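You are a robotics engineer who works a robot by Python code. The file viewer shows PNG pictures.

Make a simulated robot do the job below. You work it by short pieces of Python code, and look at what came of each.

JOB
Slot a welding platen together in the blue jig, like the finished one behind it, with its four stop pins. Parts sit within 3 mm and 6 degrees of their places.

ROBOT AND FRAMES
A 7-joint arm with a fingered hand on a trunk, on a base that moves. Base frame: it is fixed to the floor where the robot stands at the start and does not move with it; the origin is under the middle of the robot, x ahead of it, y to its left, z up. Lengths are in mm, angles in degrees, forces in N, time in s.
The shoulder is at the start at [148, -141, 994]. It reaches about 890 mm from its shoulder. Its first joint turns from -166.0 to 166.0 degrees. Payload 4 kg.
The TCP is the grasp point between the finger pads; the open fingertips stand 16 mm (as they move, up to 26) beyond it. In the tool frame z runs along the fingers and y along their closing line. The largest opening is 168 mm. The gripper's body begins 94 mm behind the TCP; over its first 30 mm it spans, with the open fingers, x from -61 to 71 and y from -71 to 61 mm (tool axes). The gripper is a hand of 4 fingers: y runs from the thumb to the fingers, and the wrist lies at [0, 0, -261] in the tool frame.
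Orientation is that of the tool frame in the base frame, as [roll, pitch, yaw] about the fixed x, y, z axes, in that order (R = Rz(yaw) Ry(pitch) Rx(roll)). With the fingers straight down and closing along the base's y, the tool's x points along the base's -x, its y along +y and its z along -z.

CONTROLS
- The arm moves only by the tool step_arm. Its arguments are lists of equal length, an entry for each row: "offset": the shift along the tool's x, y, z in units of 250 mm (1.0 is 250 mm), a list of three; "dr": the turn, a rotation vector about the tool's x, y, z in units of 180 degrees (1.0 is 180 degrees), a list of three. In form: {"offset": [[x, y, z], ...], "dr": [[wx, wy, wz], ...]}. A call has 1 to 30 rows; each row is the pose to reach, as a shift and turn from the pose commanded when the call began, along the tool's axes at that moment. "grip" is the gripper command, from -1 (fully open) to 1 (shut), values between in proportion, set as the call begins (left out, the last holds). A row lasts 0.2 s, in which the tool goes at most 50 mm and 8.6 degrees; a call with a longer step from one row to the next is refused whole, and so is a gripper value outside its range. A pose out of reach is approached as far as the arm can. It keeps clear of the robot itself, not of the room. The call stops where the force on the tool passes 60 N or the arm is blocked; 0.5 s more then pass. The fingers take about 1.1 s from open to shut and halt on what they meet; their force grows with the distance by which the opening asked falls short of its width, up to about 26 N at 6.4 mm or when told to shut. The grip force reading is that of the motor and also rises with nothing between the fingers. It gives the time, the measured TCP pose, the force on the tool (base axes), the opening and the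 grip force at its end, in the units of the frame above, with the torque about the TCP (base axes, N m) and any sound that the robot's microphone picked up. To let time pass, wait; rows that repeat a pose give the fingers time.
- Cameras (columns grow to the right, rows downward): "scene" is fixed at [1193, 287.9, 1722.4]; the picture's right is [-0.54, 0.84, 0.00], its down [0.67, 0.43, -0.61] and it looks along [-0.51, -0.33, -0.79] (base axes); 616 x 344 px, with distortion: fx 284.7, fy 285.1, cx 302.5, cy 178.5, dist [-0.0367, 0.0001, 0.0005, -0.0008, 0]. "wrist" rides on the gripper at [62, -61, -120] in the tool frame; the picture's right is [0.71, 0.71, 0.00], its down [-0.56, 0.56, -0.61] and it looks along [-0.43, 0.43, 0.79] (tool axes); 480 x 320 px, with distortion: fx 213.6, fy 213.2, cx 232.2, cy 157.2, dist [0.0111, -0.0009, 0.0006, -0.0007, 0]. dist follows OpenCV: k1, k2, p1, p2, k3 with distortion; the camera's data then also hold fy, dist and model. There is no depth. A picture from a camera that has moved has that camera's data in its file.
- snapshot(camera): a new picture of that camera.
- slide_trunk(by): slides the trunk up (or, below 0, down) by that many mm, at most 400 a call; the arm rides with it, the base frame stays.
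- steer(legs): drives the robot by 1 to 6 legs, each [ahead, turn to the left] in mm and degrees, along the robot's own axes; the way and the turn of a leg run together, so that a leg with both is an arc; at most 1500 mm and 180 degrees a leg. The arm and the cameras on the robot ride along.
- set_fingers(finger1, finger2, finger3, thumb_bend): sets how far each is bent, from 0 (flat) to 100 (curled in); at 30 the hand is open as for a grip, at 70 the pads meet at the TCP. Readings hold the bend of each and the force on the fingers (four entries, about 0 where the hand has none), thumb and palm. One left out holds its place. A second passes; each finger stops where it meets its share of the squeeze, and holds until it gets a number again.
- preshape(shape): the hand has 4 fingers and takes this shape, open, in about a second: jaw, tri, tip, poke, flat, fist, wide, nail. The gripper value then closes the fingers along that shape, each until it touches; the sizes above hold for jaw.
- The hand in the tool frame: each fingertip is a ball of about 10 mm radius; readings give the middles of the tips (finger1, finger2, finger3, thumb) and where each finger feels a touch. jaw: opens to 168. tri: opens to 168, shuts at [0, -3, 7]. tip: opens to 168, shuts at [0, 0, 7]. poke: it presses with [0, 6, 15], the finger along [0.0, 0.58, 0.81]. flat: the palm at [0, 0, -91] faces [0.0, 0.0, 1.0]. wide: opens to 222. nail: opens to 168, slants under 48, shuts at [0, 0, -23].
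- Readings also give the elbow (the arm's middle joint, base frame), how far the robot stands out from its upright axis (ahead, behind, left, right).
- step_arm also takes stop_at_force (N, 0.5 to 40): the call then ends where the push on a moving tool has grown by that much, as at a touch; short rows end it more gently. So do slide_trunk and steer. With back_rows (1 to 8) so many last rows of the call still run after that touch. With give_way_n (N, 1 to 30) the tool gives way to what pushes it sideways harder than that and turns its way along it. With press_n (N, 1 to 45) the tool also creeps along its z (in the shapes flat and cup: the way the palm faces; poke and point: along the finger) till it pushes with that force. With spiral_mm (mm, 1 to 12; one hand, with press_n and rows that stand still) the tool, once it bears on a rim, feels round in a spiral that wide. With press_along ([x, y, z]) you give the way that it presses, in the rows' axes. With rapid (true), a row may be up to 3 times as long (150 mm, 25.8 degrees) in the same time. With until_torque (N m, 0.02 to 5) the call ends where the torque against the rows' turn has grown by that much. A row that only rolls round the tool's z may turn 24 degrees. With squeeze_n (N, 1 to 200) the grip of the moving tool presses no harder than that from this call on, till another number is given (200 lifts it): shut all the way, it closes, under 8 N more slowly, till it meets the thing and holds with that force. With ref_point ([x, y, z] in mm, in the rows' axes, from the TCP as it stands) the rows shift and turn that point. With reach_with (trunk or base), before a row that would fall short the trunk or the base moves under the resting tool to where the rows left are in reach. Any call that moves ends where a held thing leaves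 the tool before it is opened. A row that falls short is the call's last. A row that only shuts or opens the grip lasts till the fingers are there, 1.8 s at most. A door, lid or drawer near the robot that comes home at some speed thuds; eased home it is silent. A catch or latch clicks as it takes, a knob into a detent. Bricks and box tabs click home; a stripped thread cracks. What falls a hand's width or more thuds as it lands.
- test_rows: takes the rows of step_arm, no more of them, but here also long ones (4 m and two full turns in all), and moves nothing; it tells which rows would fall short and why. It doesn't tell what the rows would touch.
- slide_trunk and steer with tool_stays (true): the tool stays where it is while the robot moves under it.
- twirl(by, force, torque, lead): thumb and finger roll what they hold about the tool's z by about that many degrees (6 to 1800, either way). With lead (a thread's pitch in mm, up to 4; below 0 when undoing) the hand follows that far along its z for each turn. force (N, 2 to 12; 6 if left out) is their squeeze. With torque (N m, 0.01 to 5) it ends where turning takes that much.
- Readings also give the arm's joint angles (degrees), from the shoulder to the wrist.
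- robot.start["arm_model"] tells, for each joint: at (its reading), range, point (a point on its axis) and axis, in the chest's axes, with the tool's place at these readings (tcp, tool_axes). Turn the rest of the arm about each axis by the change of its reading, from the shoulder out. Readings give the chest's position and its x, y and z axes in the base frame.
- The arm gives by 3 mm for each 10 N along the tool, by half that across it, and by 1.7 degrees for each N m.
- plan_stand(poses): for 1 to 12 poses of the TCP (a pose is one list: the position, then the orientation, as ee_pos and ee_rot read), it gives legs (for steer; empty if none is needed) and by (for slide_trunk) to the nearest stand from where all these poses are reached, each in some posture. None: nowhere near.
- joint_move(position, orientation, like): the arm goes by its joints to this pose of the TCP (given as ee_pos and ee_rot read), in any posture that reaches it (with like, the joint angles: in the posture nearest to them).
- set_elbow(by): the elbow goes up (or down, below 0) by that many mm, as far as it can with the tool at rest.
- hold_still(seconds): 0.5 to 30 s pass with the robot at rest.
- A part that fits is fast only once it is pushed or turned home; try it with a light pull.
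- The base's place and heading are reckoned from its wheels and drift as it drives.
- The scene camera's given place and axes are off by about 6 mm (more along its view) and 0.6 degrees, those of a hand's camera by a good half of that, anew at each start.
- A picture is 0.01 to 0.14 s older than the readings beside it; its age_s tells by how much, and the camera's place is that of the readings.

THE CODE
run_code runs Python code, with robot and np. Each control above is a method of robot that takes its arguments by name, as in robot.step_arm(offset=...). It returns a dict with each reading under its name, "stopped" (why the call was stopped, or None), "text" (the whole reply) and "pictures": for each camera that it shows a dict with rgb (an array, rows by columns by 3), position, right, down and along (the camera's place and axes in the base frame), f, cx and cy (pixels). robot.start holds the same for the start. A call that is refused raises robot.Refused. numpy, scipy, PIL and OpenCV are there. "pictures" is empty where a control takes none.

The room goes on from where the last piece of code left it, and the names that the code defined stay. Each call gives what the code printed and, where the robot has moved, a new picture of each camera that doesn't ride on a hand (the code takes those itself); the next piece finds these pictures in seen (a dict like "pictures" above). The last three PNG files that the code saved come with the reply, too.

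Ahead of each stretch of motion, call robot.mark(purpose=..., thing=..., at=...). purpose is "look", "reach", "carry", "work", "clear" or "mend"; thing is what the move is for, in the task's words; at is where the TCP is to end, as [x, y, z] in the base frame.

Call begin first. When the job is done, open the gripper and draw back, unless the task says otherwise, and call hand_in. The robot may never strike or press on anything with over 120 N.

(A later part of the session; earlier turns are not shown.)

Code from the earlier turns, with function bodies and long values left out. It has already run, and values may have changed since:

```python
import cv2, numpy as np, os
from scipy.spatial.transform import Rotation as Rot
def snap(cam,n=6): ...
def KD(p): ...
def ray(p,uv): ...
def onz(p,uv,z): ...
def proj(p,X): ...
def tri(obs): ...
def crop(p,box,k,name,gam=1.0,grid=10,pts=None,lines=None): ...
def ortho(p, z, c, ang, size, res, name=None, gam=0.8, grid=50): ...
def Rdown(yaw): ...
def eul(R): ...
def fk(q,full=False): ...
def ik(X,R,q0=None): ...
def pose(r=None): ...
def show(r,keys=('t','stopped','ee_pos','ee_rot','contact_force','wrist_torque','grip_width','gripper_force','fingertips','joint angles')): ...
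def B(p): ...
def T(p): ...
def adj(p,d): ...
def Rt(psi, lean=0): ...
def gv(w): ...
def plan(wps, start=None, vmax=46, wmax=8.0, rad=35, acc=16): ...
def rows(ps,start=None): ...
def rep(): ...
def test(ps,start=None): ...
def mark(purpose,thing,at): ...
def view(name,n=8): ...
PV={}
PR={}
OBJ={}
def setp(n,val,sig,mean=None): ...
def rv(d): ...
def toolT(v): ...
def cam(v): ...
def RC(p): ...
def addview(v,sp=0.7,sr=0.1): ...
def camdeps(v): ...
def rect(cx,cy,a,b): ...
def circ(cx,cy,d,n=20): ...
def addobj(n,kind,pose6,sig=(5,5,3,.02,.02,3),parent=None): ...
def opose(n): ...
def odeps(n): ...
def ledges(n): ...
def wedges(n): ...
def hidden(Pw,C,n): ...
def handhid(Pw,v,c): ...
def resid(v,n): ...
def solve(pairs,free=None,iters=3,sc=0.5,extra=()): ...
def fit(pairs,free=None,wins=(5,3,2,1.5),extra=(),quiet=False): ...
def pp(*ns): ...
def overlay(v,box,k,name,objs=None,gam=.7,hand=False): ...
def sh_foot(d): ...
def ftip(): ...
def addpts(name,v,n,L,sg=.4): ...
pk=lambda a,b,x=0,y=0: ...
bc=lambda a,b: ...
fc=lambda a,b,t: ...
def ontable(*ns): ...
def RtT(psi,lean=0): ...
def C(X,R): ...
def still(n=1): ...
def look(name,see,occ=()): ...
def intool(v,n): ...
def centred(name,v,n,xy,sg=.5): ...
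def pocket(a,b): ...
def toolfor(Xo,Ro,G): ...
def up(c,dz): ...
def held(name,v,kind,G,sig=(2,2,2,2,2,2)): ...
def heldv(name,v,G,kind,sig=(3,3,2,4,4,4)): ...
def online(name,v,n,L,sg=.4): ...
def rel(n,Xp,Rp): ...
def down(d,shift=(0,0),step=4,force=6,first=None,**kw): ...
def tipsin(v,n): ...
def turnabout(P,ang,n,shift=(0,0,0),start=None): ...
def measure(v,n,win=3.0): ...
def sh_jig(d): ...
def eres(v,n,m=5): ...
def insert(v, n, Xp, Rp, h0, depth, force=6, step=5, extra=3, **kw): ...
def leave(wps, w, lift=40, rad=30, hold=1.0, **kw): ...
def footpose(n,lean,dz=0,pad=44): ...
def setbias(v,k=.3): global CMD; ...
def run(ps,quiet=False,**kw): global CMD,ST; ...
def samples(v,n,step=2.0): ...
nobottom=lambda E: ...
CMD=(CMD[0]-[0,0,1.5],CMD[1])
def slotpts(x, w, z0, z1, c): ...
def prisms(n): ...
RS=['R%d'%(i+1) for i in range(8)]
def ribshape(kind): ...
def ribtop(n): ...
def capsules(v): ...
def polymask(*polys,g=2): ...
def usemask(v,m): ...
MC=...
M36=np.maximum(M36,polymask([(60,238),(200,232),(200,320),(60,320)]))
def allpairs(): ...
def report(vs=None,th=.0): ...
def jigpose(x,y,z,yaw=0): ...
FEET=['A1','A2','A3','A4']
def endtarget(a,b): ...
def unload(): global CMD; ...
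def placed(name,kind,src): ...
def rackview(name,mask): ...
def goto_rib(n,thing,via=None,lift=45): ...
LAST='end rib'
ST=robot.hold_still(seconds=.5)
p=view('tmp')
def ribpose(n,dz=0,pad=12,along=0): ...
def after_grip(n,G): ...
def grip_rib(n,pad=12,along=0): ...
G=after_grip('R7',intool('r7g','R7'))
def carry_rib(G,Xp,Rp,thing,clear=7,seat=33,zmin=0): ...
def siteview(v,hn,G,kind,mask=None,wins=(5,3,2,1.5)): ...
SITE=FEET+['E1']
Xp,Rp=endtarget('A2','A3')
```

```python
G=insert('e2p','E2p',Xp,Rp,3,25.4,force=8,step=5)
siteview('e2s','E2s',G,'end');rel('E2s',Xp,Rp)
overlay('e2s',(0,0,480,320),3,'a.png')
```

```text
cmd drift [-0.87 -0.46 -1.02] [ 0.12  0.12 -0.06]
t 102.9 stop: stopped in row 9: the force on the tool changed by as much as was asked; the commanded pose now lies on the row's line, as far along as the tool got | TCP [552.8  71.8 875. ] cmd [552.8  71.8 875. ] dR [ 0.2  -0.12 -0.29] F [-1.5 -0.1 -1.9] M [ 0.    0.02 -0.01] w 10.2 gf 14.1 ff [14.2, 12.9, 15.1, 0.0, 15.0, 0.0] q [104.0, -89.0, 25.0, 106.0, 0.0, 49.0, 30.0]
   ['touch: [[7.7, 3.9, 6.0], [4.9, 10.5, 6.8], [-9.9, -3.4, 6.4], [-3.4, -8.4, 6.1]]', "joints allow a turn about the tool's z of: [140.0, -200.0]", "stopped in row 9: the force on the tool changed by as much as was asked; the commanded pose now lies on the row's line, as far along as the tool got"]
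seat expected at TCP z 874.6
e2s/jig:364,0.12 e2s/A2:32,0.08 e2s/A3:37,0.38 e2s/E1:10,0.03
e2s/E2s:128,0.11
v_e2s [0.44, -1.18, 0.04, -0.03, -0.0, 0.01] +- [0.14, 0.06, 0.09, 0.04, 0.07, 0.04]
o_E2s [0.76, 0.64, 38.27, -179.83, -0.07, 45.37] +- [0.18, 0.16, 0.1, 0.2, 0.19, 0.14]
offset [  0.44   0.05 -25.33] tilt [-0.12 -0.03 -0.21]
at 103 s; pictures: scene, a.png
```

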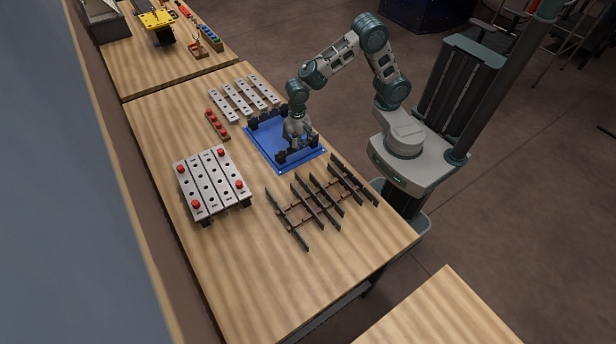

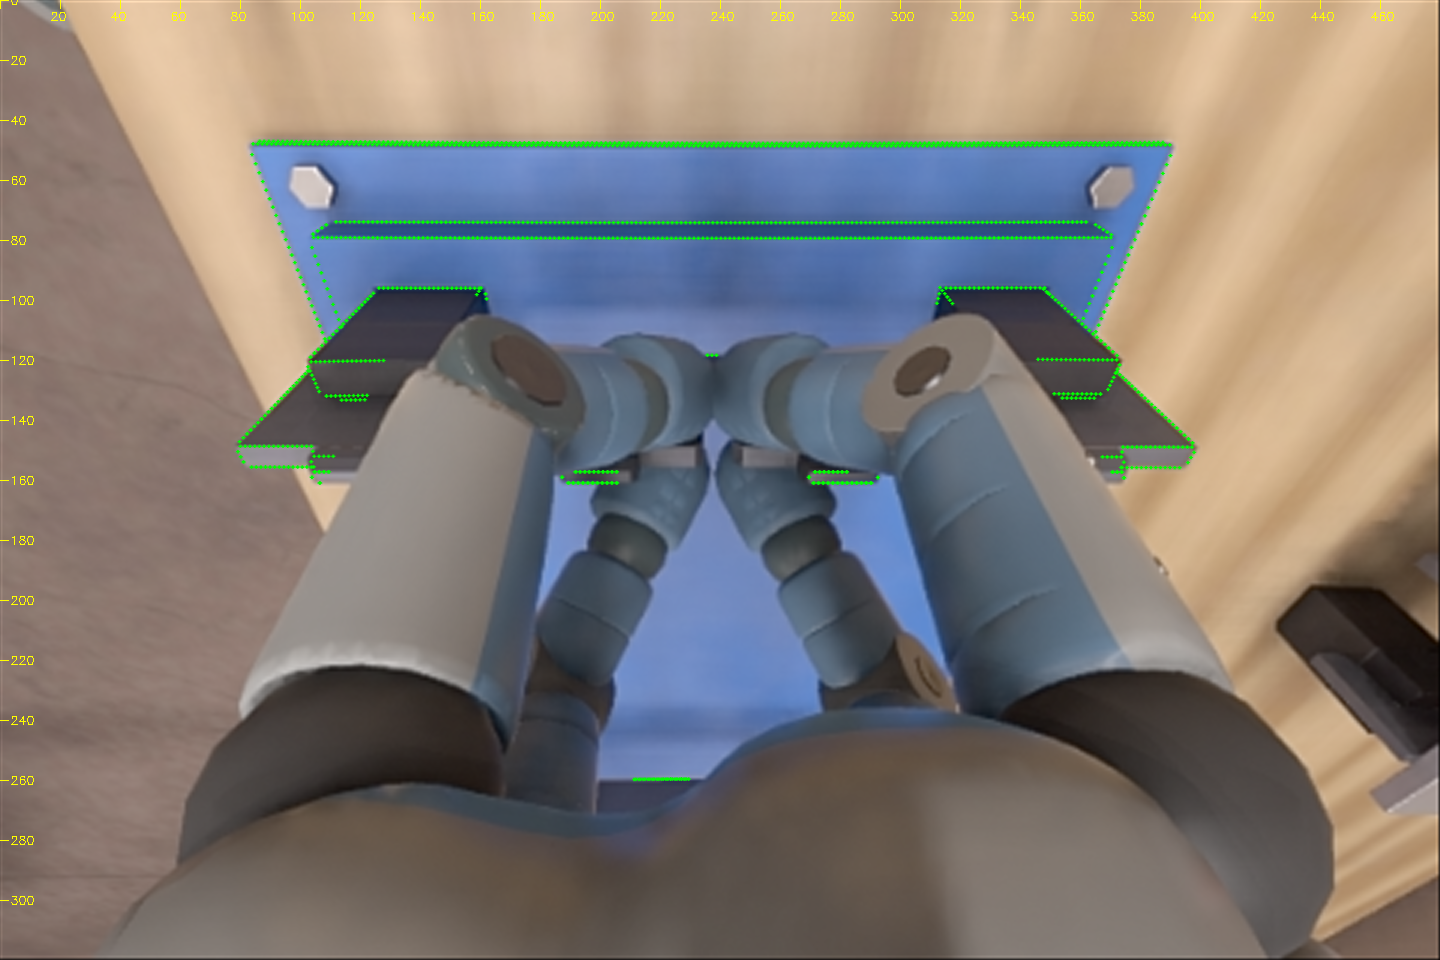

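```python
placed('E2','end','E2s');SITE=FEET+['E1','E2']
setbias('e2s');unload()
def goto_rib(n,thing,lift=45):
    h=ribpose(n,34);z=max(CMD[0][2]+lift,925)
    ps=leave([(np.r_[h[0][:2],z],h[1]),h],36,lift=z-CMD[0][2],rad=25)
    t=robot.test_rows(**rows(ps))['text'];assert t.startswith('every'),t
    mark('clear',LAST,up(CMD,30)[0]);run(ps[:1],grip=gv(OPENW),quiet=True)
    mark('reach',thing,ribpose(n)[0]);run(ps[1:],grip=gv(36))
    v=n.lower()+'h';rackview(v,M36);fit([(v,m) for m in RS],free=['o_'+n,'v_'+v],wins=(2,1.5));pp('v_'+v,'o_'+n);print('in tool',np.round(intool(v,n)[0],1));return v
OPENW=36
v=goto_rib('R5','long rib');overlay(v,(0,0,480,320),3,'a.png')
G=grip_rib('R5')
def longtarget(x):
    H=PV['d_rib'][1];P=[]
    for e in('E1','E2'):X,R=opose(e);P.append(X+R@[x,0,H])
    d=P[1]-P[0];return (P[0]+P[1])/2,Rot.from_euler('z',np.arctan2(d[1],d[0])).as_matrix()
Xp,Rp=longtarget(54)
carry_rib(G,Xp,Rp,'long rib',clear=7,seat=51,zmin=955)
siteview('l1p','L1p',G,'long');rel('L1p',Xp,Rp)
overlay('l1p',(0,0,480,320),3,'b.png')
```

```text
E2 [ 8.000e-02  1.197e+02  1.587e+01 -1.200e-01 -3.000e-02 -2.000e-01]
cmd drift [ 0.09 -1.5  -0.24] [ 0.1  -0.15 -0.27]
t 107.7 stop: None | TCP [627.5 310.9 879.1] cmd [627.2 310.2 880.2] dR [-0.07  0.03 -0.01] F [0.1 0.4 0.3] M [-0.    0.01  0.04] w 37.8 gf 0.0 ff [0.0, 0.0, 0.0, 0.1, 0.1, 0.1] q [80.0, -100.0, 27.0, 101.0, 0.0, 52.0, -24.0]
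   ["joints allow a turn about the tool's z of: [200.0, -140.0]"]
r5h/R4:463,0.13 r5h/R5:183,0.08 r5h/R6:120,0.21 r5h/R8:109,0.23
v_r5h [0.65, -0.66, 1.17, -0.08, -0.03, -0.15] +- [0.05, 0.12, 0.08, 0.07, 0.04, 0.03]
o_R5 [626.19, 310.22, 807.4, -0.01, -0.04, 90.02] +- [0.08, 0.1, 0.12, 0.12, 0.07, 0.04]
in tool [ 1.3 -1.2 73. ]
cmd drift [0.89 0.3  0.22] [-0.18  0.02 -0.18]
t 108.7 stop: None | TCP [625.9 311.4 843.6] cmd [627.2 310.2 846.1] dR [ 0.16 -0.13 -0.15] F [ 0.2 -0.2  0.3] M [-0.01 -0.04  0.01] w 37.8 gf 0.0 ff [0.0, 0.0, 0.0, 0.0, 0.1, 0.1] q [81.0, -101.0, 32.0, 102.0, -0.0, 46.0, -24.0]
   ["joints allow a turn about the tool's z of: [200.0, -140.0]"]
in tool [-0.2 -0.3 38. ]
cmd drift [-0.99  0.28 -0.71] [ 0.09 -0.14 -0.18]
TCP in rib [ 0.3 -0.  38. ]
t 110.2 stop: None | TCP [626.2 311.1 843.5] cmd [626.2 310.5 845.4] dR [ 0.16 -0.13 -0.15] F [ 0.3 -0.7 -0.1] M [-0.03 -0.    0.03] w 12.2 gf 14.6 ff [4.4, 3.7, 5.9, 0.0, 4.6, 0.1] q [81.0, -101.0, 32.0, 102.0, -0.0, 46.0, -24.0]
   ['mean force: [0.19, -0.17, 0.17]', 'touch: [[9.7, 5.3, 6.2], [5.7, 10.2, 6.0], [-8.7, -4.8, 7.4], [-5.2, -8.8, 6.3]]', "joints allow a turn about the tool's z of: [200.0, -140.0]"]
t 110.8 stop: None | TCP [624.9 310.7 844.1] cmd [626.2 310.5 845.4] dR [ 0.02 -0.13 -0.15] F [ 0.8 -0.2  0. ] M [-0.05 -0.02 -0.02] w 12.7 gf 14.3 ff [11.8, 11.0, 13.9, 0.0, 12.4, 0.0] q [81.0, -101.0, 32.0, 102.0, -0.0, 46.0, -24.0]
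   ['mean force: [0.49, -0.77, -0.26]', 'touch: [[9.4, 4.6, 5.5], [4.7, 8.5, 4.3], [-9.2, -5.0, 6.4], [-4.6, -8.9, 5.2]]', "joints allow a turn about the tool's z of: [200.0, -140.0]"]
[[13.8, 0.1, 5.6], [0.4, 14.1, 5.6], [-13.9, -0.2, 5.9], [0.1, -14.3, 6.0]]
r5c/R5c:327,0.11
offset [-0.07  0.19  0.11] tilt [-0.12 -0.78 -0.1 ]
cmd drift [ 0.29 -0.44 -0.8 ] [-0.   -0.23 -0.15]
t 114.0 stop: None | TCP [609.9 -50.6 925.3] cmd [608.6 -50.2 924.5] dR [-0.06 -0.21  0.06] F [ 0.3 -0.2 -5.6] M [-0.02  0.01  0.01] w 12.2 gf 13.8 ff [11.6, 10.7, 14.4, 0.1, 13.5, 0.0] q [94.0, -65.0, 34.0, 80.0, 0.0, 66.0, -74.0]
   ['touch: [[8.3, 4.9, 5.9], [4.2, 8.5, 5.7], [-8.5, -3.7, 5.5], [-5.1, -8.9, 5.6]]', "joints allow a turn about the tool's z of: [250.0, -100.0]"]
l1p/jig:59,0.28 l1p/A1:14,0.16 l1p/A3:14,0.28 l1p/E1:232,0.13 l1p/E2:233,0.15
l1p/L1p:323,0.19
v_l1p [-0.26, -0.52, -0.3, -0.1, -0.12, -0.09] +- [0.06, 0.12, 0.06, 0.05, 0.05, 0.02]
o_L1p [0.66, -0.44, 37.48, 179.88, -0.25, 45.32] +- [0.2, 0.19, 0.08, 0.13, 0.13, 0.08]
offset [ 0.68 -0.65  6.72] tilt [-0.2   0.34 -0.13]
at 114 s; pictures: scene, a.png, b.png
```

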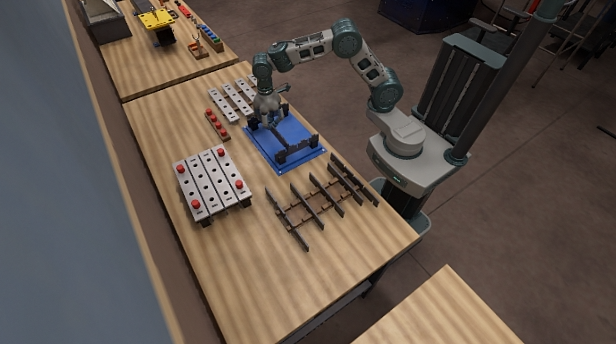

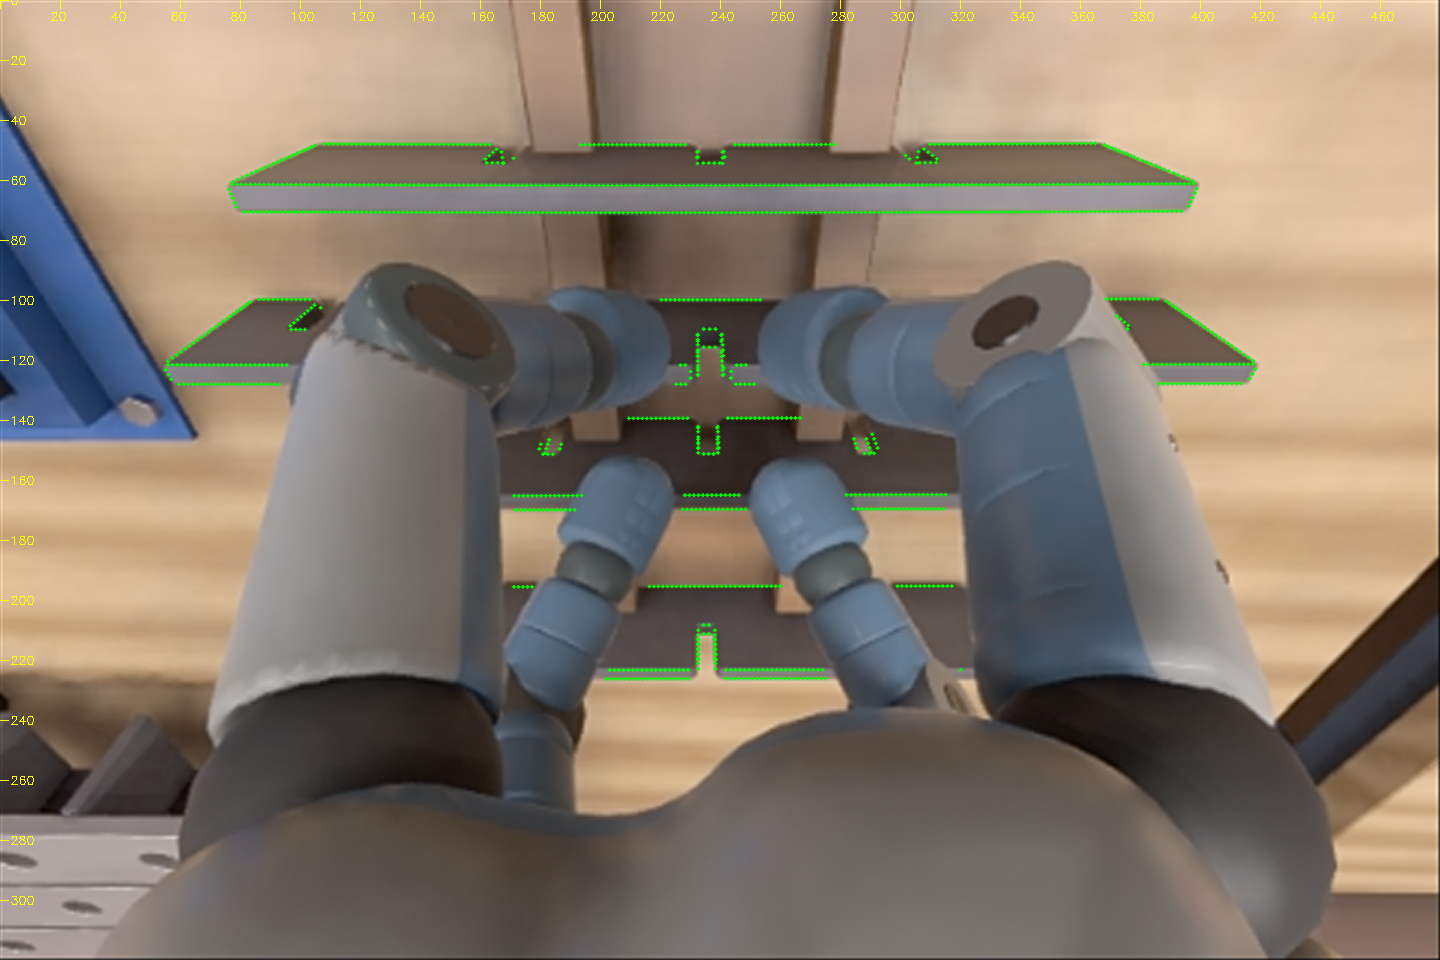

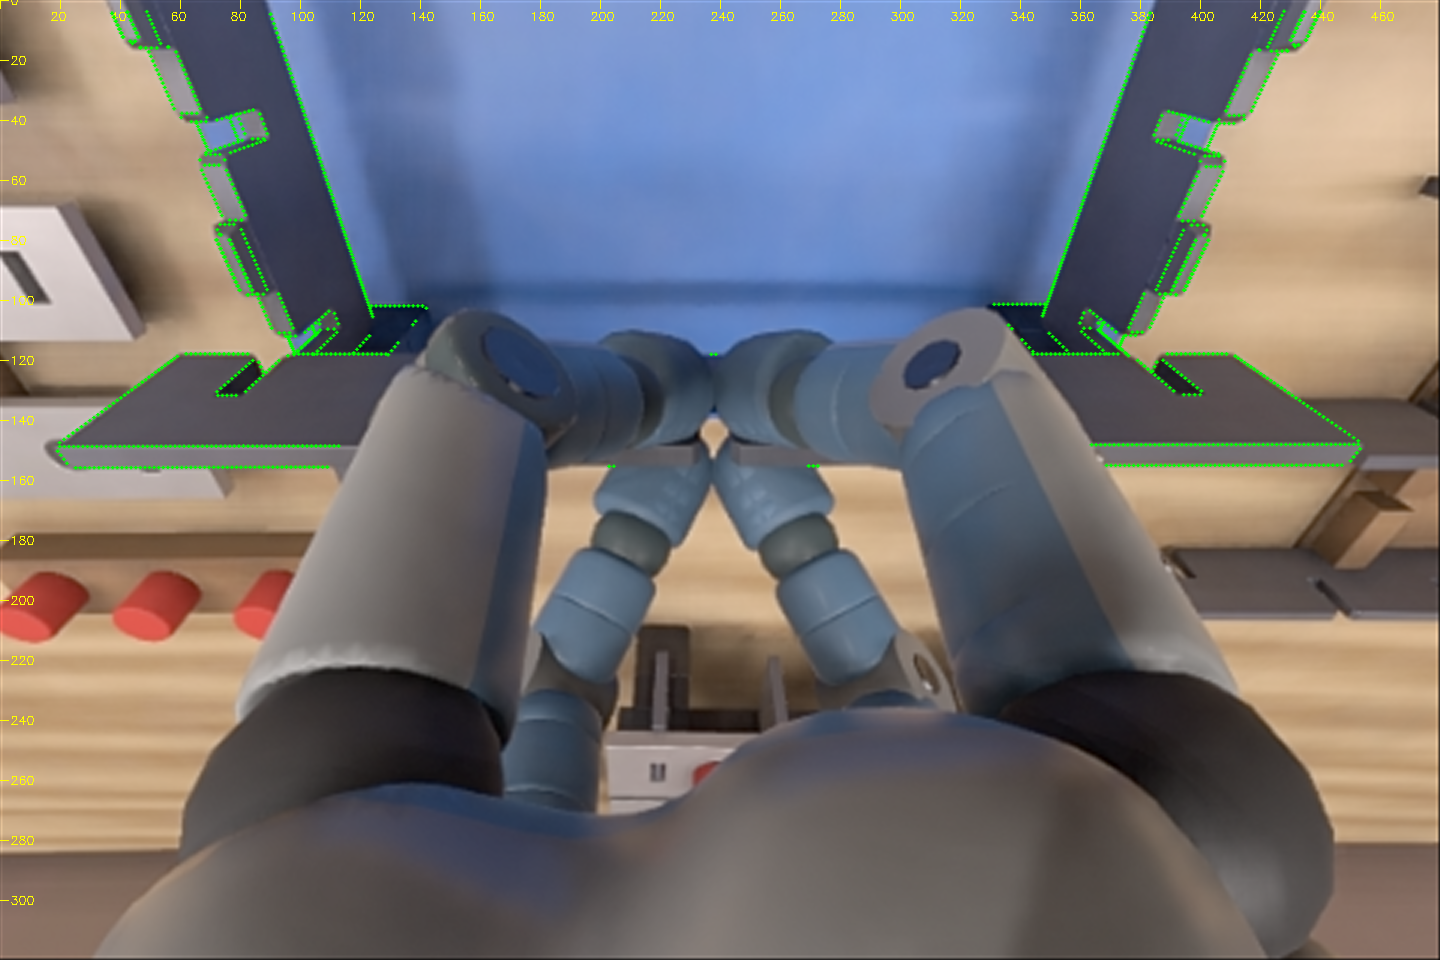

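```python
G=insert('l1p','L1p',Xp,Rp,3,43.7,force=9,step=5)
siteview('l1s','L1s',G,'long');rel('L1s',Xp,Rp)
overlay('l1s',(0,0,480,320),3,'a.png')
```

```text
cmd drift [ 0.88 -0.41  0.09] [-0.15 -0.32 -0.04]
t 116.9 stop: None | TCP [609.3 -48.3 873.8] cmd [608.6 -50.1 871.1] dR [-0.   -0.13 -0.06] F [-0.8 -2.6 -0.5] M [ 0.01 -0.01  0.01] w 12.3 gf 13.9 ff [13.8, 12.1, 16.2, 0.0, 14.8, 0.0] q [95.0, -65.0, 39.0, 84.0, -1.0, 58.0, -73.0]
   ['touch: [[9.1, 4.9, 5.8], [5.1, 9.1, 4.6], [-8.8, -4.0, 5.9], [-4.6, -8.3, 5.1]]', "joints allow a turn about the tool's z of: [250.0, -100.0]"]
seat expected at TCP z 874.1
l1s/jig:57,0.17 l1s/A1:1,0.32 l1s/E1:302,0.20 l1s/E2:281,0.18
l1s/L1s:248,0.12
v_l1s [-0.37, -1.4, 0.44, -0.08, -0.19, -0.14] +- [0.02, 0.08, 0.03, 0.04, 0.04, 0.02]
o_L1s [0.4, -0.54, 37.26, 179.81, -0.36, 45.13] +- [0.42, 0.44, 0.09, 0.21, 0.25, 0.18]
offset [  0.35   0.35 -43.69] tilt [-0.05 -0.2  -0.  ]
at 117 s; pictures: scene, a.png
```

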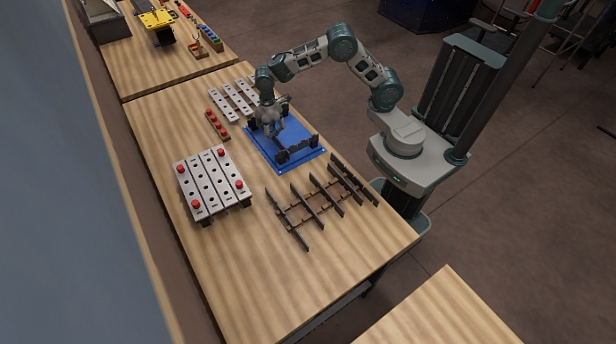

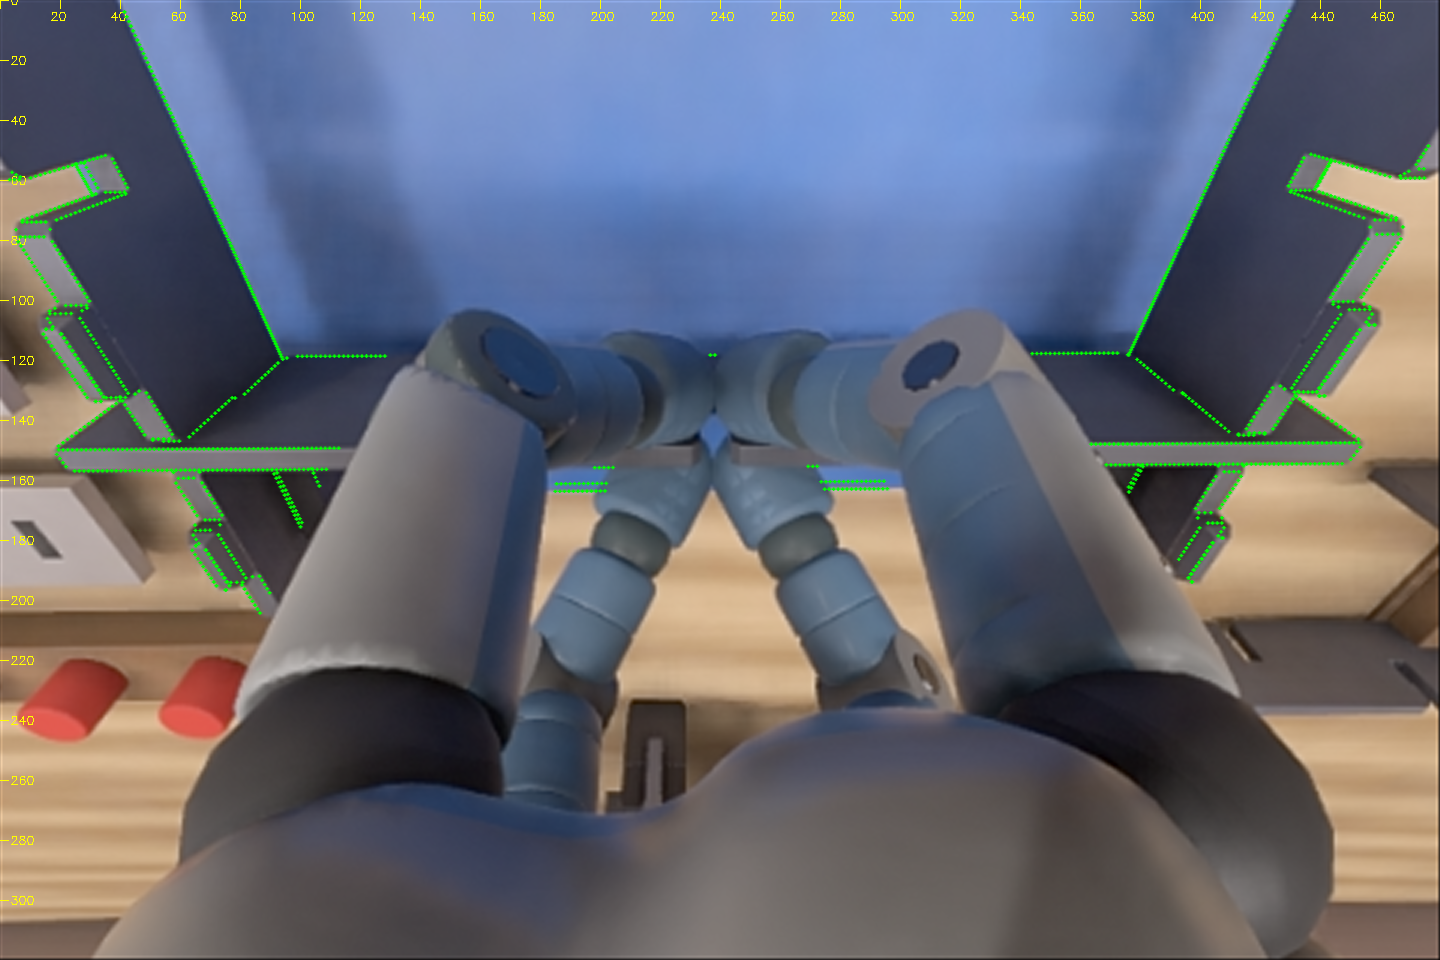

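```python
placed('L1','long','L1s');SITE=FEET+['E1','E2','L1'];LAST='long rib'
setbias('l1s');unload()
v=goto_rib('R8','long rib')
G=grip_rib('R8')
Xp,Rp=longtarget(0)
carry_rib(G,Xp,Rp,'long rib',clear=7,seat=51,zmin=955)
siteview('l2p','L2p',G,'long');rel('L2p',Xp,Rp)
overlay('l2p',(0,0,480,320),3,'b.png')
```

```text
L1 [ 5.410e+01  3.000e-02  1.602e+01 -2.000e-01  3.000e-02  8.985e+01]
cmd drift [0.15 0.56 2.79] [-0.04 -0.36 -0.22]
t 121.6 stop: None | TCP [760.5 311.4 877.7] cmd [761.8 310.4 880.2] dR [0.18 0.25 0.29] F [ 0.3 -0.3 -0.4] M [-0.01 -0.02  0.  ] w 35.2 gf 0.0 ff [0.0, 0.0, 0.0, 0.0, 0.0, 0.0] q [61.0, -76.0, 43.0, 75.0, -1.0, 62.0, -30.0]
   ["joints allow a turn about the tool's z of: [200.0, -140.0]"]
r8h/R8:173,0.13
v_r8h [-0.2, -0.02, 1.09, -0.03, 0.03, -0.01] +- [0.58, 0.63, 0.22, 0.08, 0.09, 0.09]
o_R8 [761.22, 310.46, 807.41, -0.18, -0.03, 90.18] +- [0.58, 0.64, 0.19, 0.14, 0.08, 0.1]
in tool [-1.8  0.2 71. ]
cmd drift [-1.47  0.98 -1.8 ] [0.15 0.21 0.26]
t 122.6 stop: None | TCP [763.2 309.5 845.9] cmd [762.1 310.4 846.1] dR [0.1  0.15 0.4 ] F [ 0.4  0.4 -1.1] M [-0.02 -0.03  0.01] w 35.2 gf 0.0 ff [0.0, 0.0, 0.1, 0.1, 0.0, 0.1] q [63.0, -77.0, 47.0, 75.0, 0.0, 58.0, -30.0]
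   ["joints allow a turn about the tool's z of: [200.0, -140.0]"]
in tool [ 1.8 -0.6 39. ]
cmd drift [ 0.83 -0.74  0.27] [0.02 0.2  0.51]
TCP in rib [-0.7 -1.8 39. ]
t 123.9 stop: None | TCP [762.3 309.2 845.5] cmd [762.9 309.7 846.4] dR [0.03 0.22 0.4 ] F [-0.5 -0.2  0.5] M [-0.03  0.02  0.01] w 10.1 gf 14.5 ff [7.3, 6.5, 7.9, 0.0, 7.5, 0.1] q [63.0, -77.0, 47.0, 75.0, 0.0, 58.0, -30.0]
   ['mean force: [-0.2, -0.2, -0.1]', 'touch: [[9.1, 4.7, 6.8], [5.1, 10.1, 5.9], [-8.9, -4.5, 6.3], [-5.1, -9.0, 7.0]]', "joints allow a turn about the tool's z of: [200.0, -140.0]"]
t 124.7 stop: None | TCP [762.3 309.3 845.4] cmd [762.9 309.7 846.4] dR [0.03 0.22 0.4 ] F [-0.4 -0.4  0.3] M [-0.02  0.04 -0.03] w 10.1 gf 14.2 ff [12.3, 11.2, 14.4, 0.1, 13.5, 0.0] q [63.0, -77.0, 47.0, 75.0, 0.0, 58.0, -30.0]
   ['mean force: [-0.43, -0.33, 0.01]', 'touch: [[8.2, 5.1, 7.1], [4.7, 8.9, 6.0], [-9.9, -4.7, 6.9], [-4.9, -9.5, 5.4]]', "joints allow a turn about the tool's z of: [200.0, -140.0]"]
[[13.4, 0.3, 6.1], [0.2, 13.7, 5.7], [-13.7, 0.0, 6.3], [-0.2, -13.2, 5.6]]
r8c/R8c:326,0.12
offset [-0.2  -0.4  -0.48] tilt [ 0.25  1.12 -0.1 ]
cmd drift [-0.69 -0.73 -1.36] [0.05 0.18 0.37]
t 128.2 stop: None | TCP [553.9 -48.8 926.9] cmd [554.3 -50.8 925.4] dR [0.25 0.38 0.37] F [ 0.8  0.5 -5. ] M [-0.03 -0.03  0.03] w 10.1 gf 14.2 ff [13.3, 12.2, 15.4, 0.0, 14.4, 0.0] q [99.0, -67.0, 25.0, 94.0, -0.0, 60.0, -76.0]
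   ['touch: [[8.0, 4.0, 5.7], [5.7, 9.3, 6.2], [-8.9, -3.8, 5.7], [-5.2, -9.0, 6.0]]', "joints allow a turn about the tool's z of: [250.0, -90.0]"]
l2p/jig:47,0.35 l2p/A2:28,0.35 l2p/A4:27,0.30 l2p/E1:217,0.11 l2p/E2:216,0.19 l2p/L1:50,0.27
l2p/L2p:323,0.13
v_l2p [-0.06, -0.58, 0.07, -0.06, -0.19, -0.15] +- [0.06, 0.11, 0.05, 0.05, 0.05, 0.02]
o_L2p [1.46, 0.28, 38.14, -179.52, 0.26, 45.49] +- [0.2, 0.19, 0.08, 0.13, 0.13, 0.08]
offset [0.44 1.03 8.13] tilt [ 0.05 -0.48 -0.36]
at 128 s; pictures: scene, b.png
```

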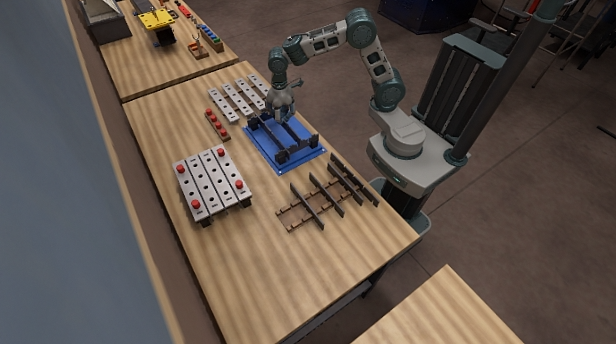

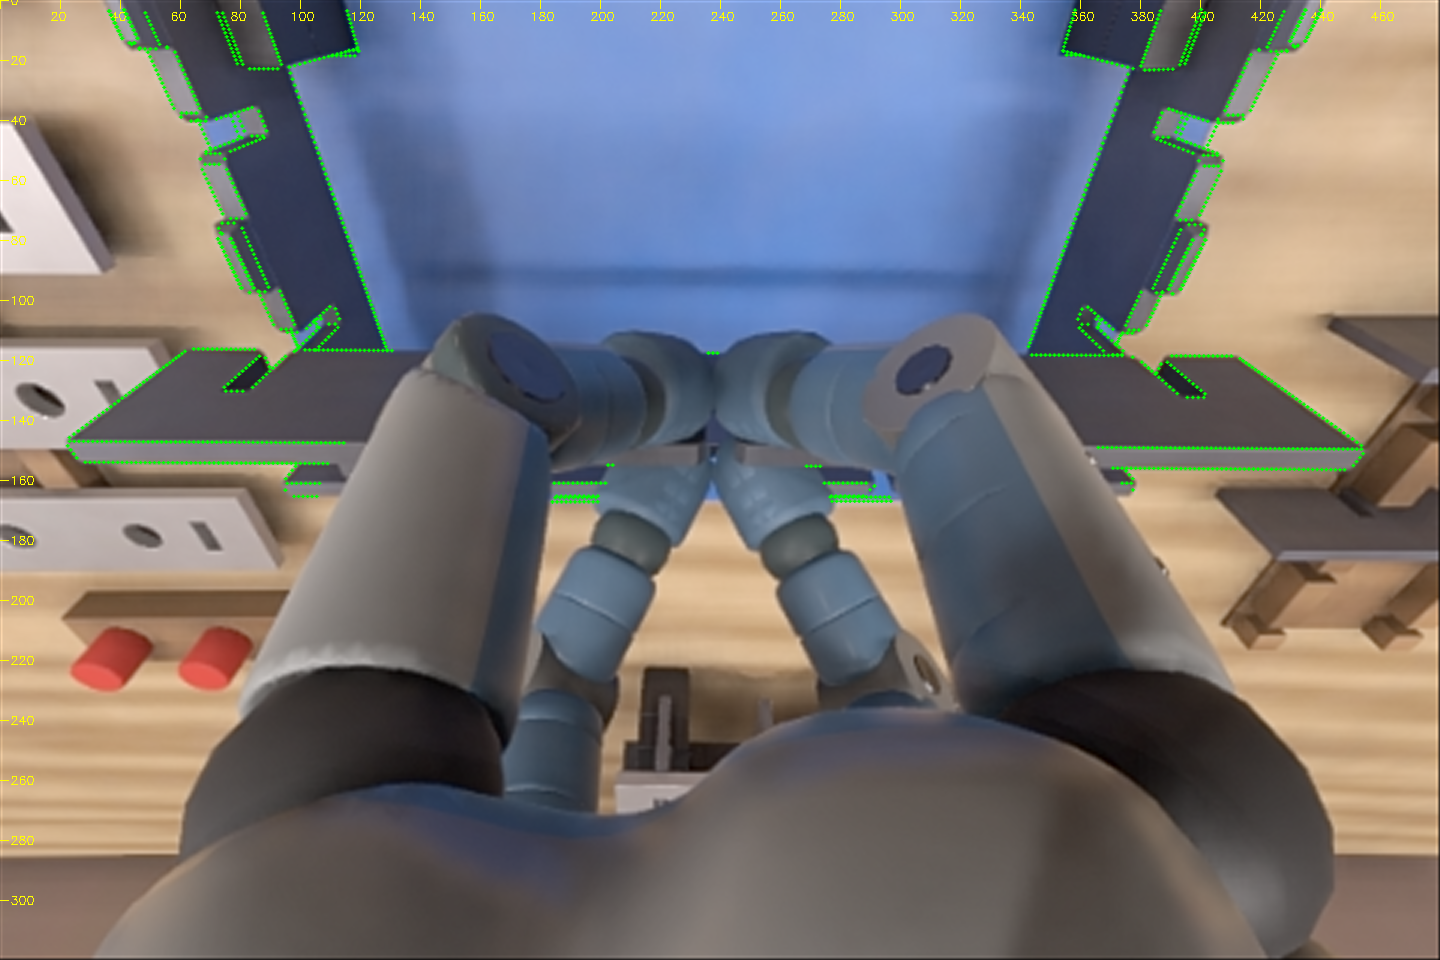

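```python
def grip_rib(n,pad=12,along=0):
    v=n.lower()+'h';setbias(v)
    run(plan([ribpose(n,18,pad,along),ribpose(n,0,pad,along)],rad=8))
    v=n.lower()+'g';rackview(v,M36);G=intool(v,n);setbias(v,0)
    X,R=opose(n);e=R.T@(toolT(v)[0]-X);print('TCP in rib',np.round(e,1));assert abs(e[0]-along)<2.3 and abs(e[1]+1)<2.5
    run(still(2),grip=1,squeeze_n=14)
    if min(np.array(ST['finger forces'])[[0,1,2,4]])<6:run(still())
    print(ST['fingertips']);assert max(ST['finger forces'])<30 and min(np.array(ST['finger forces'])[[0,1,2,4]])>5.9
    return after_grip(n,G)
G=insert('l2p','L2p',Xp,Rp,3,43.7,force=9,step=5,extra=3.5)
siteview('l2s','L2s',G,'long');rel('L2s',Xp,Rp)
overlay('l2s',(0,0,480,320),3,'a.png')
assert (opose('L2s')[0]-Xp)[2]<-43
placed('L2','long','L2s');SITE=FEET+['E1','E2','L1','L2']
setbias('l2s');unload()
v=goto_rib('R1','long rib');overlay(v,(0,0,480,320),3,'b.png')
```

```text
cmd drift [0.05 0.84 1.15] [0.17 0.13 0.21]
t 131.3 stop: None | TCP [554.6 -50.4 875.1] cmd [554.3 -51.  871.2] dR [-0.11  0.07  0.04] F [-0.5  0.8  2.6] M [0.02 0.04 0.04] w 10.2 gf 14.3 ff [17.1, 13.9, 17.4, 0.0, 15.5, 0.0] q [102.0, -70.0, 32.0, 94.0, 0.0, 53.0, -77.0]
   ['touch: [[7.5, 3.7, 6.1], [5.4, 8.6, 5.5], [-8.7, -4.6, 6.1], [-3.8, -8.9, 6.6]]', "joints allow a turn about the tool's z of: [250.0, -90.0]"]
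seat expected at TCP z 874.7
l2s/jig:47,0.20 l2s/A2:47,0.37 l2s/A4:44,0.34 l2s/E1:249,0.16 l2s/E2:240,0.20 l2s/L1:115,0.15
l2s/L2s:237,0.14
v_l2s [-0.04, -0.48, 0.12, -0.16, -0.19, -0.16] +- [0.02, 0.05, 0.02, 0.03, 0.03, 0.01]
o_L2s [1.52, -0.03, 36.97, -180.14, 0.49, 45.37] +- [0.42, 0.46, 0.09, 0.2, 0.25, 0.18]
offset [  0.28  -0.55 -42.8 ] tilt [-0.16 -0.87 -0.11]
Traceback (most recent call last):
  File "code64", line 14, in <module>
    assert (opose('L2s')[0]-Xp)[2]<-43
           ^^^^^^^^^^^^^^^^^^^^^^^^^^^
AssertionError
at 131 s; pictures: scene, a.png
```

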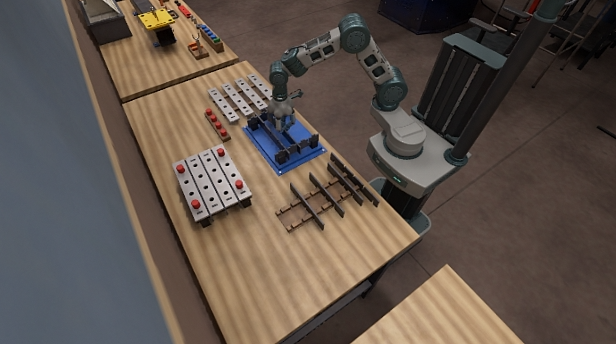

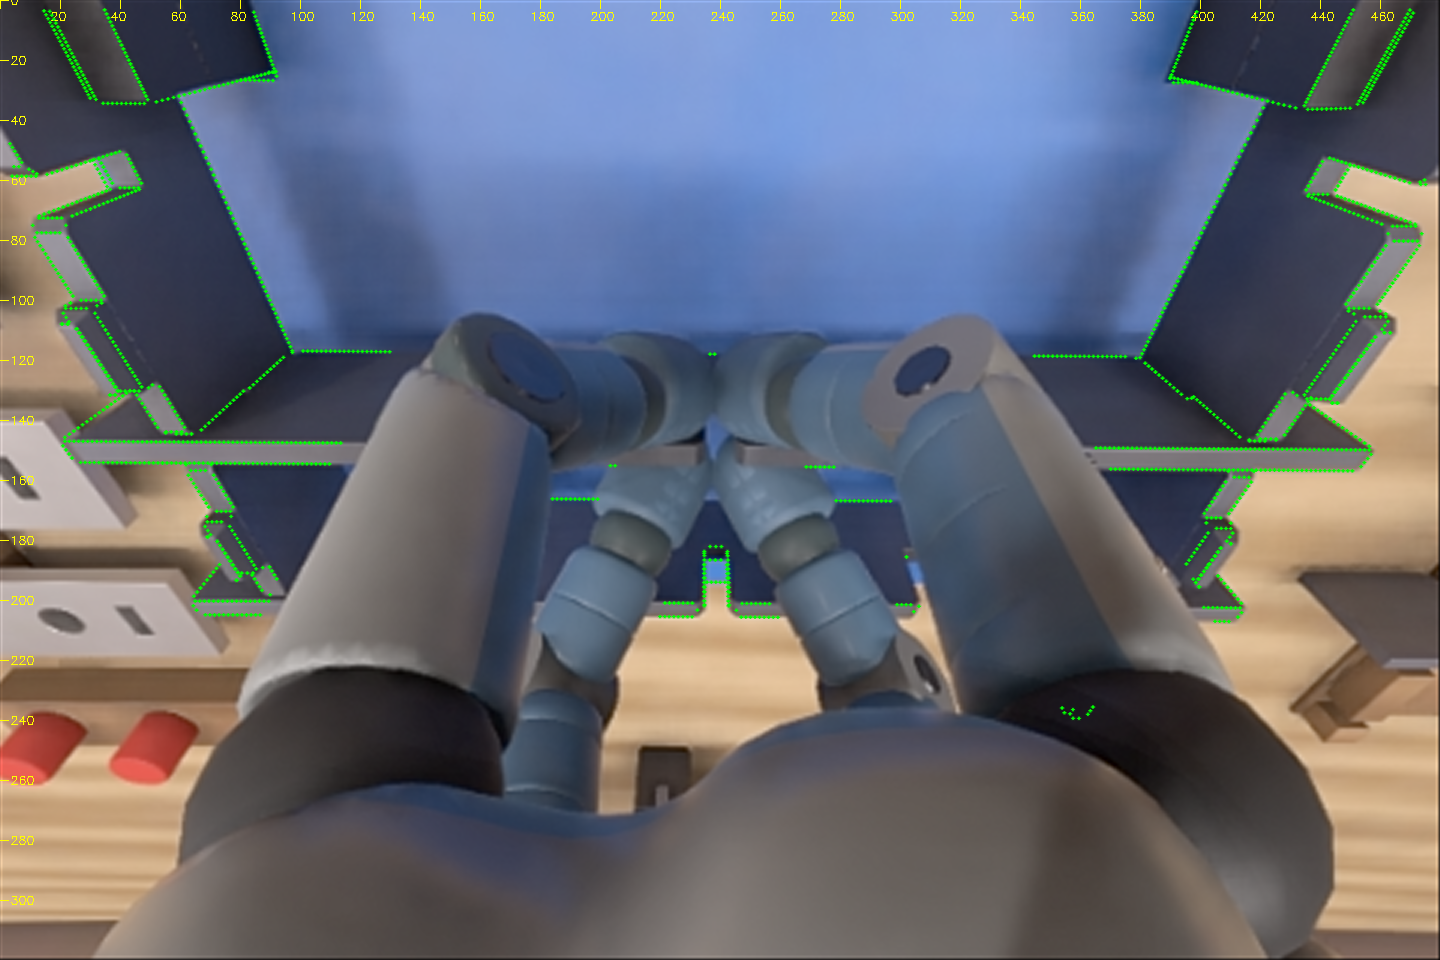

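```python
placed('L2','long','L2s');PV['o_L2'][2:5]=[16,0,0];PR['o_L2'][0][:]=PV['o_L2'];SITE=FEET+['E1','E2','L1','L2']
setbias('l2s');unload()
v=goto_rib('R1','long rib');overlay(v,(0,0,480,320),3,'b.png')
```

```text
L2 [ 3.000e-02 -9.600e-01  1.678e+01 -8.700e-01  1.400e-01  8.974e+01]
cmd drift [ 0.38 -0.14  3.25] [-0.26 -0.16 -0.09]
t 136.7 stop: None | TCP [446.3 312.2 877.9] cmd [447.7 311.1 880.2] dR [ 0.03 -0.04 -0.1 ] F [-1.   0.5 -0.6] M [-0.   -0.02  0.01] w 38.2 gf 0.1 ff [0.0, 0.0, 0.0, 0.1, 0.1, 0.0] q [91.0, -123.0, 4.0, 135.0, -0.0, 40.0, -12.0]
   ["joints allow a turn about the tool's z of: [190.0, -160.0]"]
r1h/R1:180,0.09 r1h/R2:118,0.18 r1h/R4:116,0.16 r1h/R6:31,0.14
v_r1h [0.09, -0.6, 1.22, -0.06, -0.02, 0.0] +- [0.15, 0.15, 0.17, 0.06, 0.05, 0.05]
o_R1 [446.29, 310.23, 807.57, -0.2, -0.05, 90.07] +- [0.16, 0.14, 0.17, 0.13, 0.07, 0.06]
in tool [-0.9 -1.7 70.6]
at 137 s; pictures: scene, b.png
```

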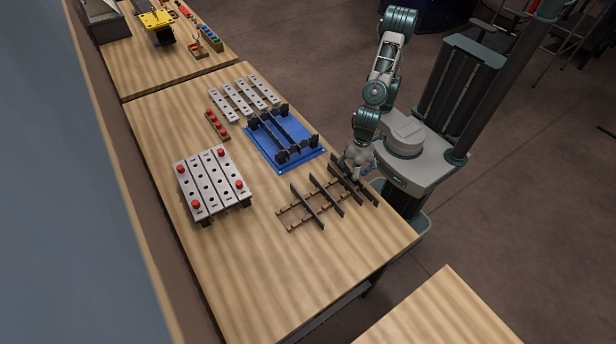

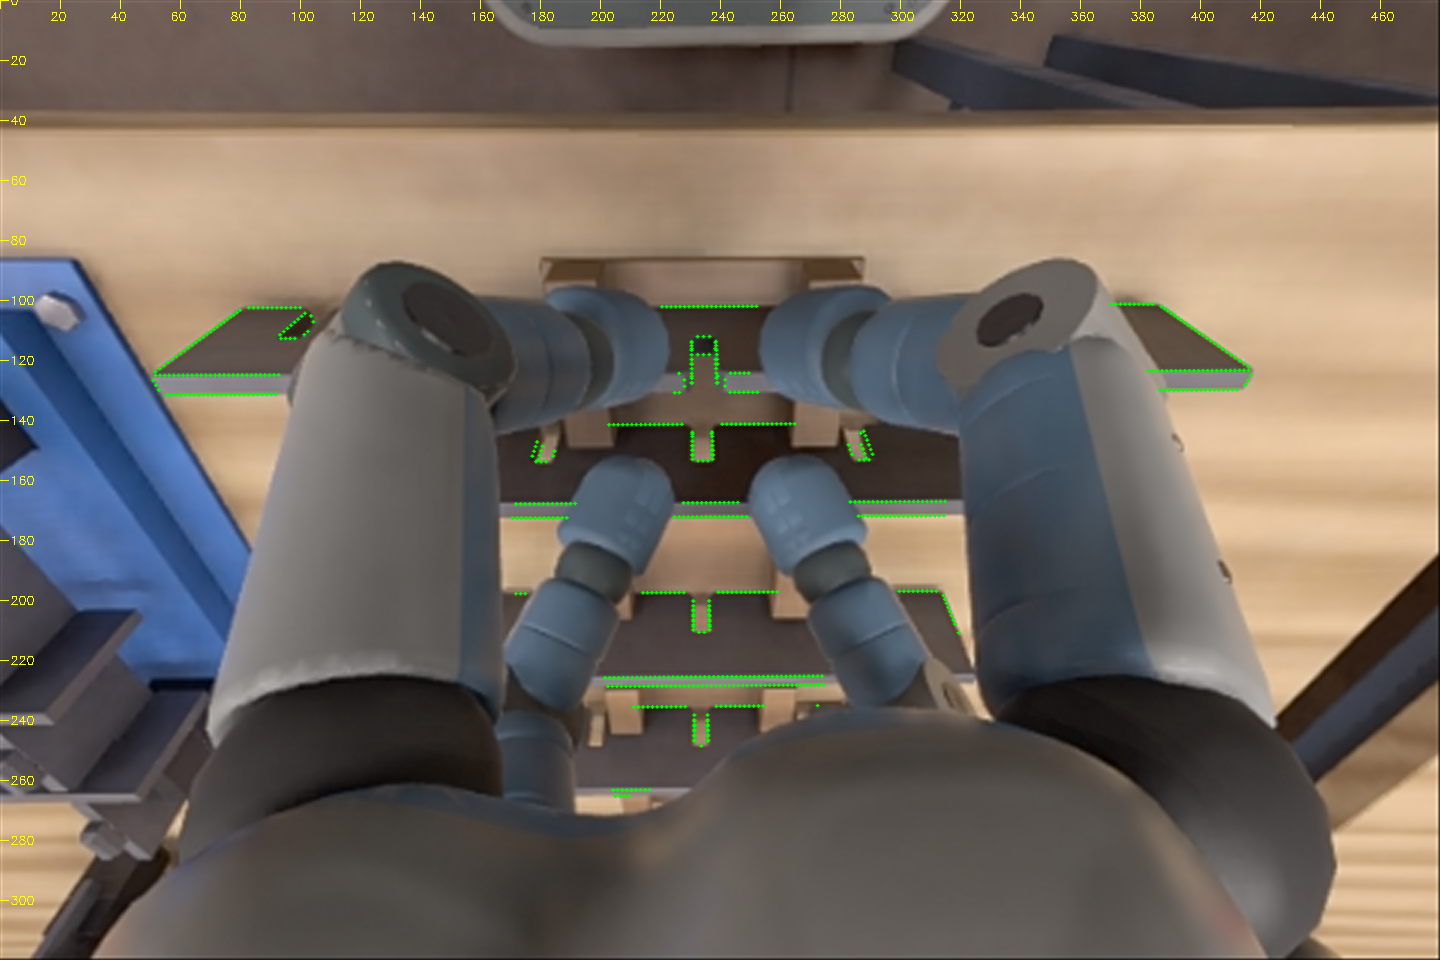

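```python
G=grip_rib('R1')
Xp,Rp=longtarget(-54)
carry_rib(G,Xp,Rp,'long rib',clear=7,seat=51,zmin=955)
siteview('l3p','L3p',G,'long');rel('L3p',Xp,Rp)
overlay('l3p',(0,0,480,320),3,'b.png')
```

```text
cmd drift [-0.79  0.8  -2.08] [-0.05 -0.05 -0.07]
t 137.8 stop: None | TCP [448.1 310.6 847.1] cmd [447.2 310.2 846.3] dR [ 0.18  0.04 -0.02] F [-0.6 -0.1 -0.1] M [-0.01  0.01  0.03] w 38.2 gf 0.1 ff [0.1, 0.0, 0.1, 0.0, 0.0, 0.0] q [90.0, -122.0, 9.0, 138.0, -0.0, 33.0, -12.0]
   ["joints allow a turn about the tool's z of: [190.0, -160.0]"]
cmd drift [-0.28 -0.75  0.68] [ 0.1   0.02 -0.06]
TCP in rib [-0.8 -0.7 39.4]
t 140.0 stop: None | TCP [447.8 309.7 845.2] cmd [446.9 309.4 847. ] dR [ 0.11 -0.04 -0.12] F [ 1.   0.1 -0.1] M [-0.01 -0.    0.03] w 14.0 gf 14.5 ff [11.0, 12.4, 12.2, 0.1, 12.4, 0.0] q [90.0, -122.0, 9.0, 138.0, -0.0, 33.0, -12.0]
   ['mean force: [0.51, 0.01, -0.05]', 'touch: [[9.9, 4.8, 5.3], [5.2, 7.2, 6.2], [-7.7, -4.2, 5.7], [-4.9, -10.2, 4.4]]', "joints allow a turn about the tool's z of: [190.0, -160.0]"]
[[15.3, -0.5, 4.7], [-0.2, 11.7, 5.4], [-13.5, 0.6, 6.3], [-0.8, -14.6, 5.4]]
r1c/R1c:325,0.10
offset [-0.2   0.19 -0.11] tilt [-0.05 -0.92 -0.11]
cmd drift [ 0.24 -0.11 -1.32] [ 0.12 -0.06 -0.17]
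t 143.3 stop: None | TCP [502.4 -51.  926.2] cmd [501.5 -51.1 925.3] dR [ 0.18 -0.24  0.22] F [-0.5  0.1 -5.4] M [-0.04  0.   -0.01] w 13.7 gf 14.2 ff [11.5, 12.4, 12.6, 0.0, 12.4, 0.1] q [101.0, -66.0, 20.0, 102.0, 1.0, 59.0, -81.0]
   ['touch: [[10.3, 5.3, 4.9], [3.9, 7.0, 6.1], [-7.6, -4.0, 6.5], [-4.7, -9.5, 5.3]]', "joints allow a turn about the tool's z of: [260.0, -90.0]"]
l3p/jig:271,0.47 l3p/A2:50,0.38 l3p/A4:51,0.21 l3p/E1:116,0.09 l3p/E2:122,0.17 l3p/L1:71,0.20 l3p/L2:56,0.12
l3p/L3p:320,0.15
v_l3p [-0.03, -1.45, -0.37, -0.03, -0.1, -0.16] +- [0.06, 0.11, 0.04, 0.05, 0.04, 0.02]
o_L3p [1.9, -0.25, 38.18, 180.03, -0.34, 44.89] +- [0.2, 0.19, 0.08, 0.13, 0.13, 0.08]
offset [ 0.51 -0.72  7.26] tilt [-0.19  0.88  0.28]
at 143 s; pictures: scene, b.png
```

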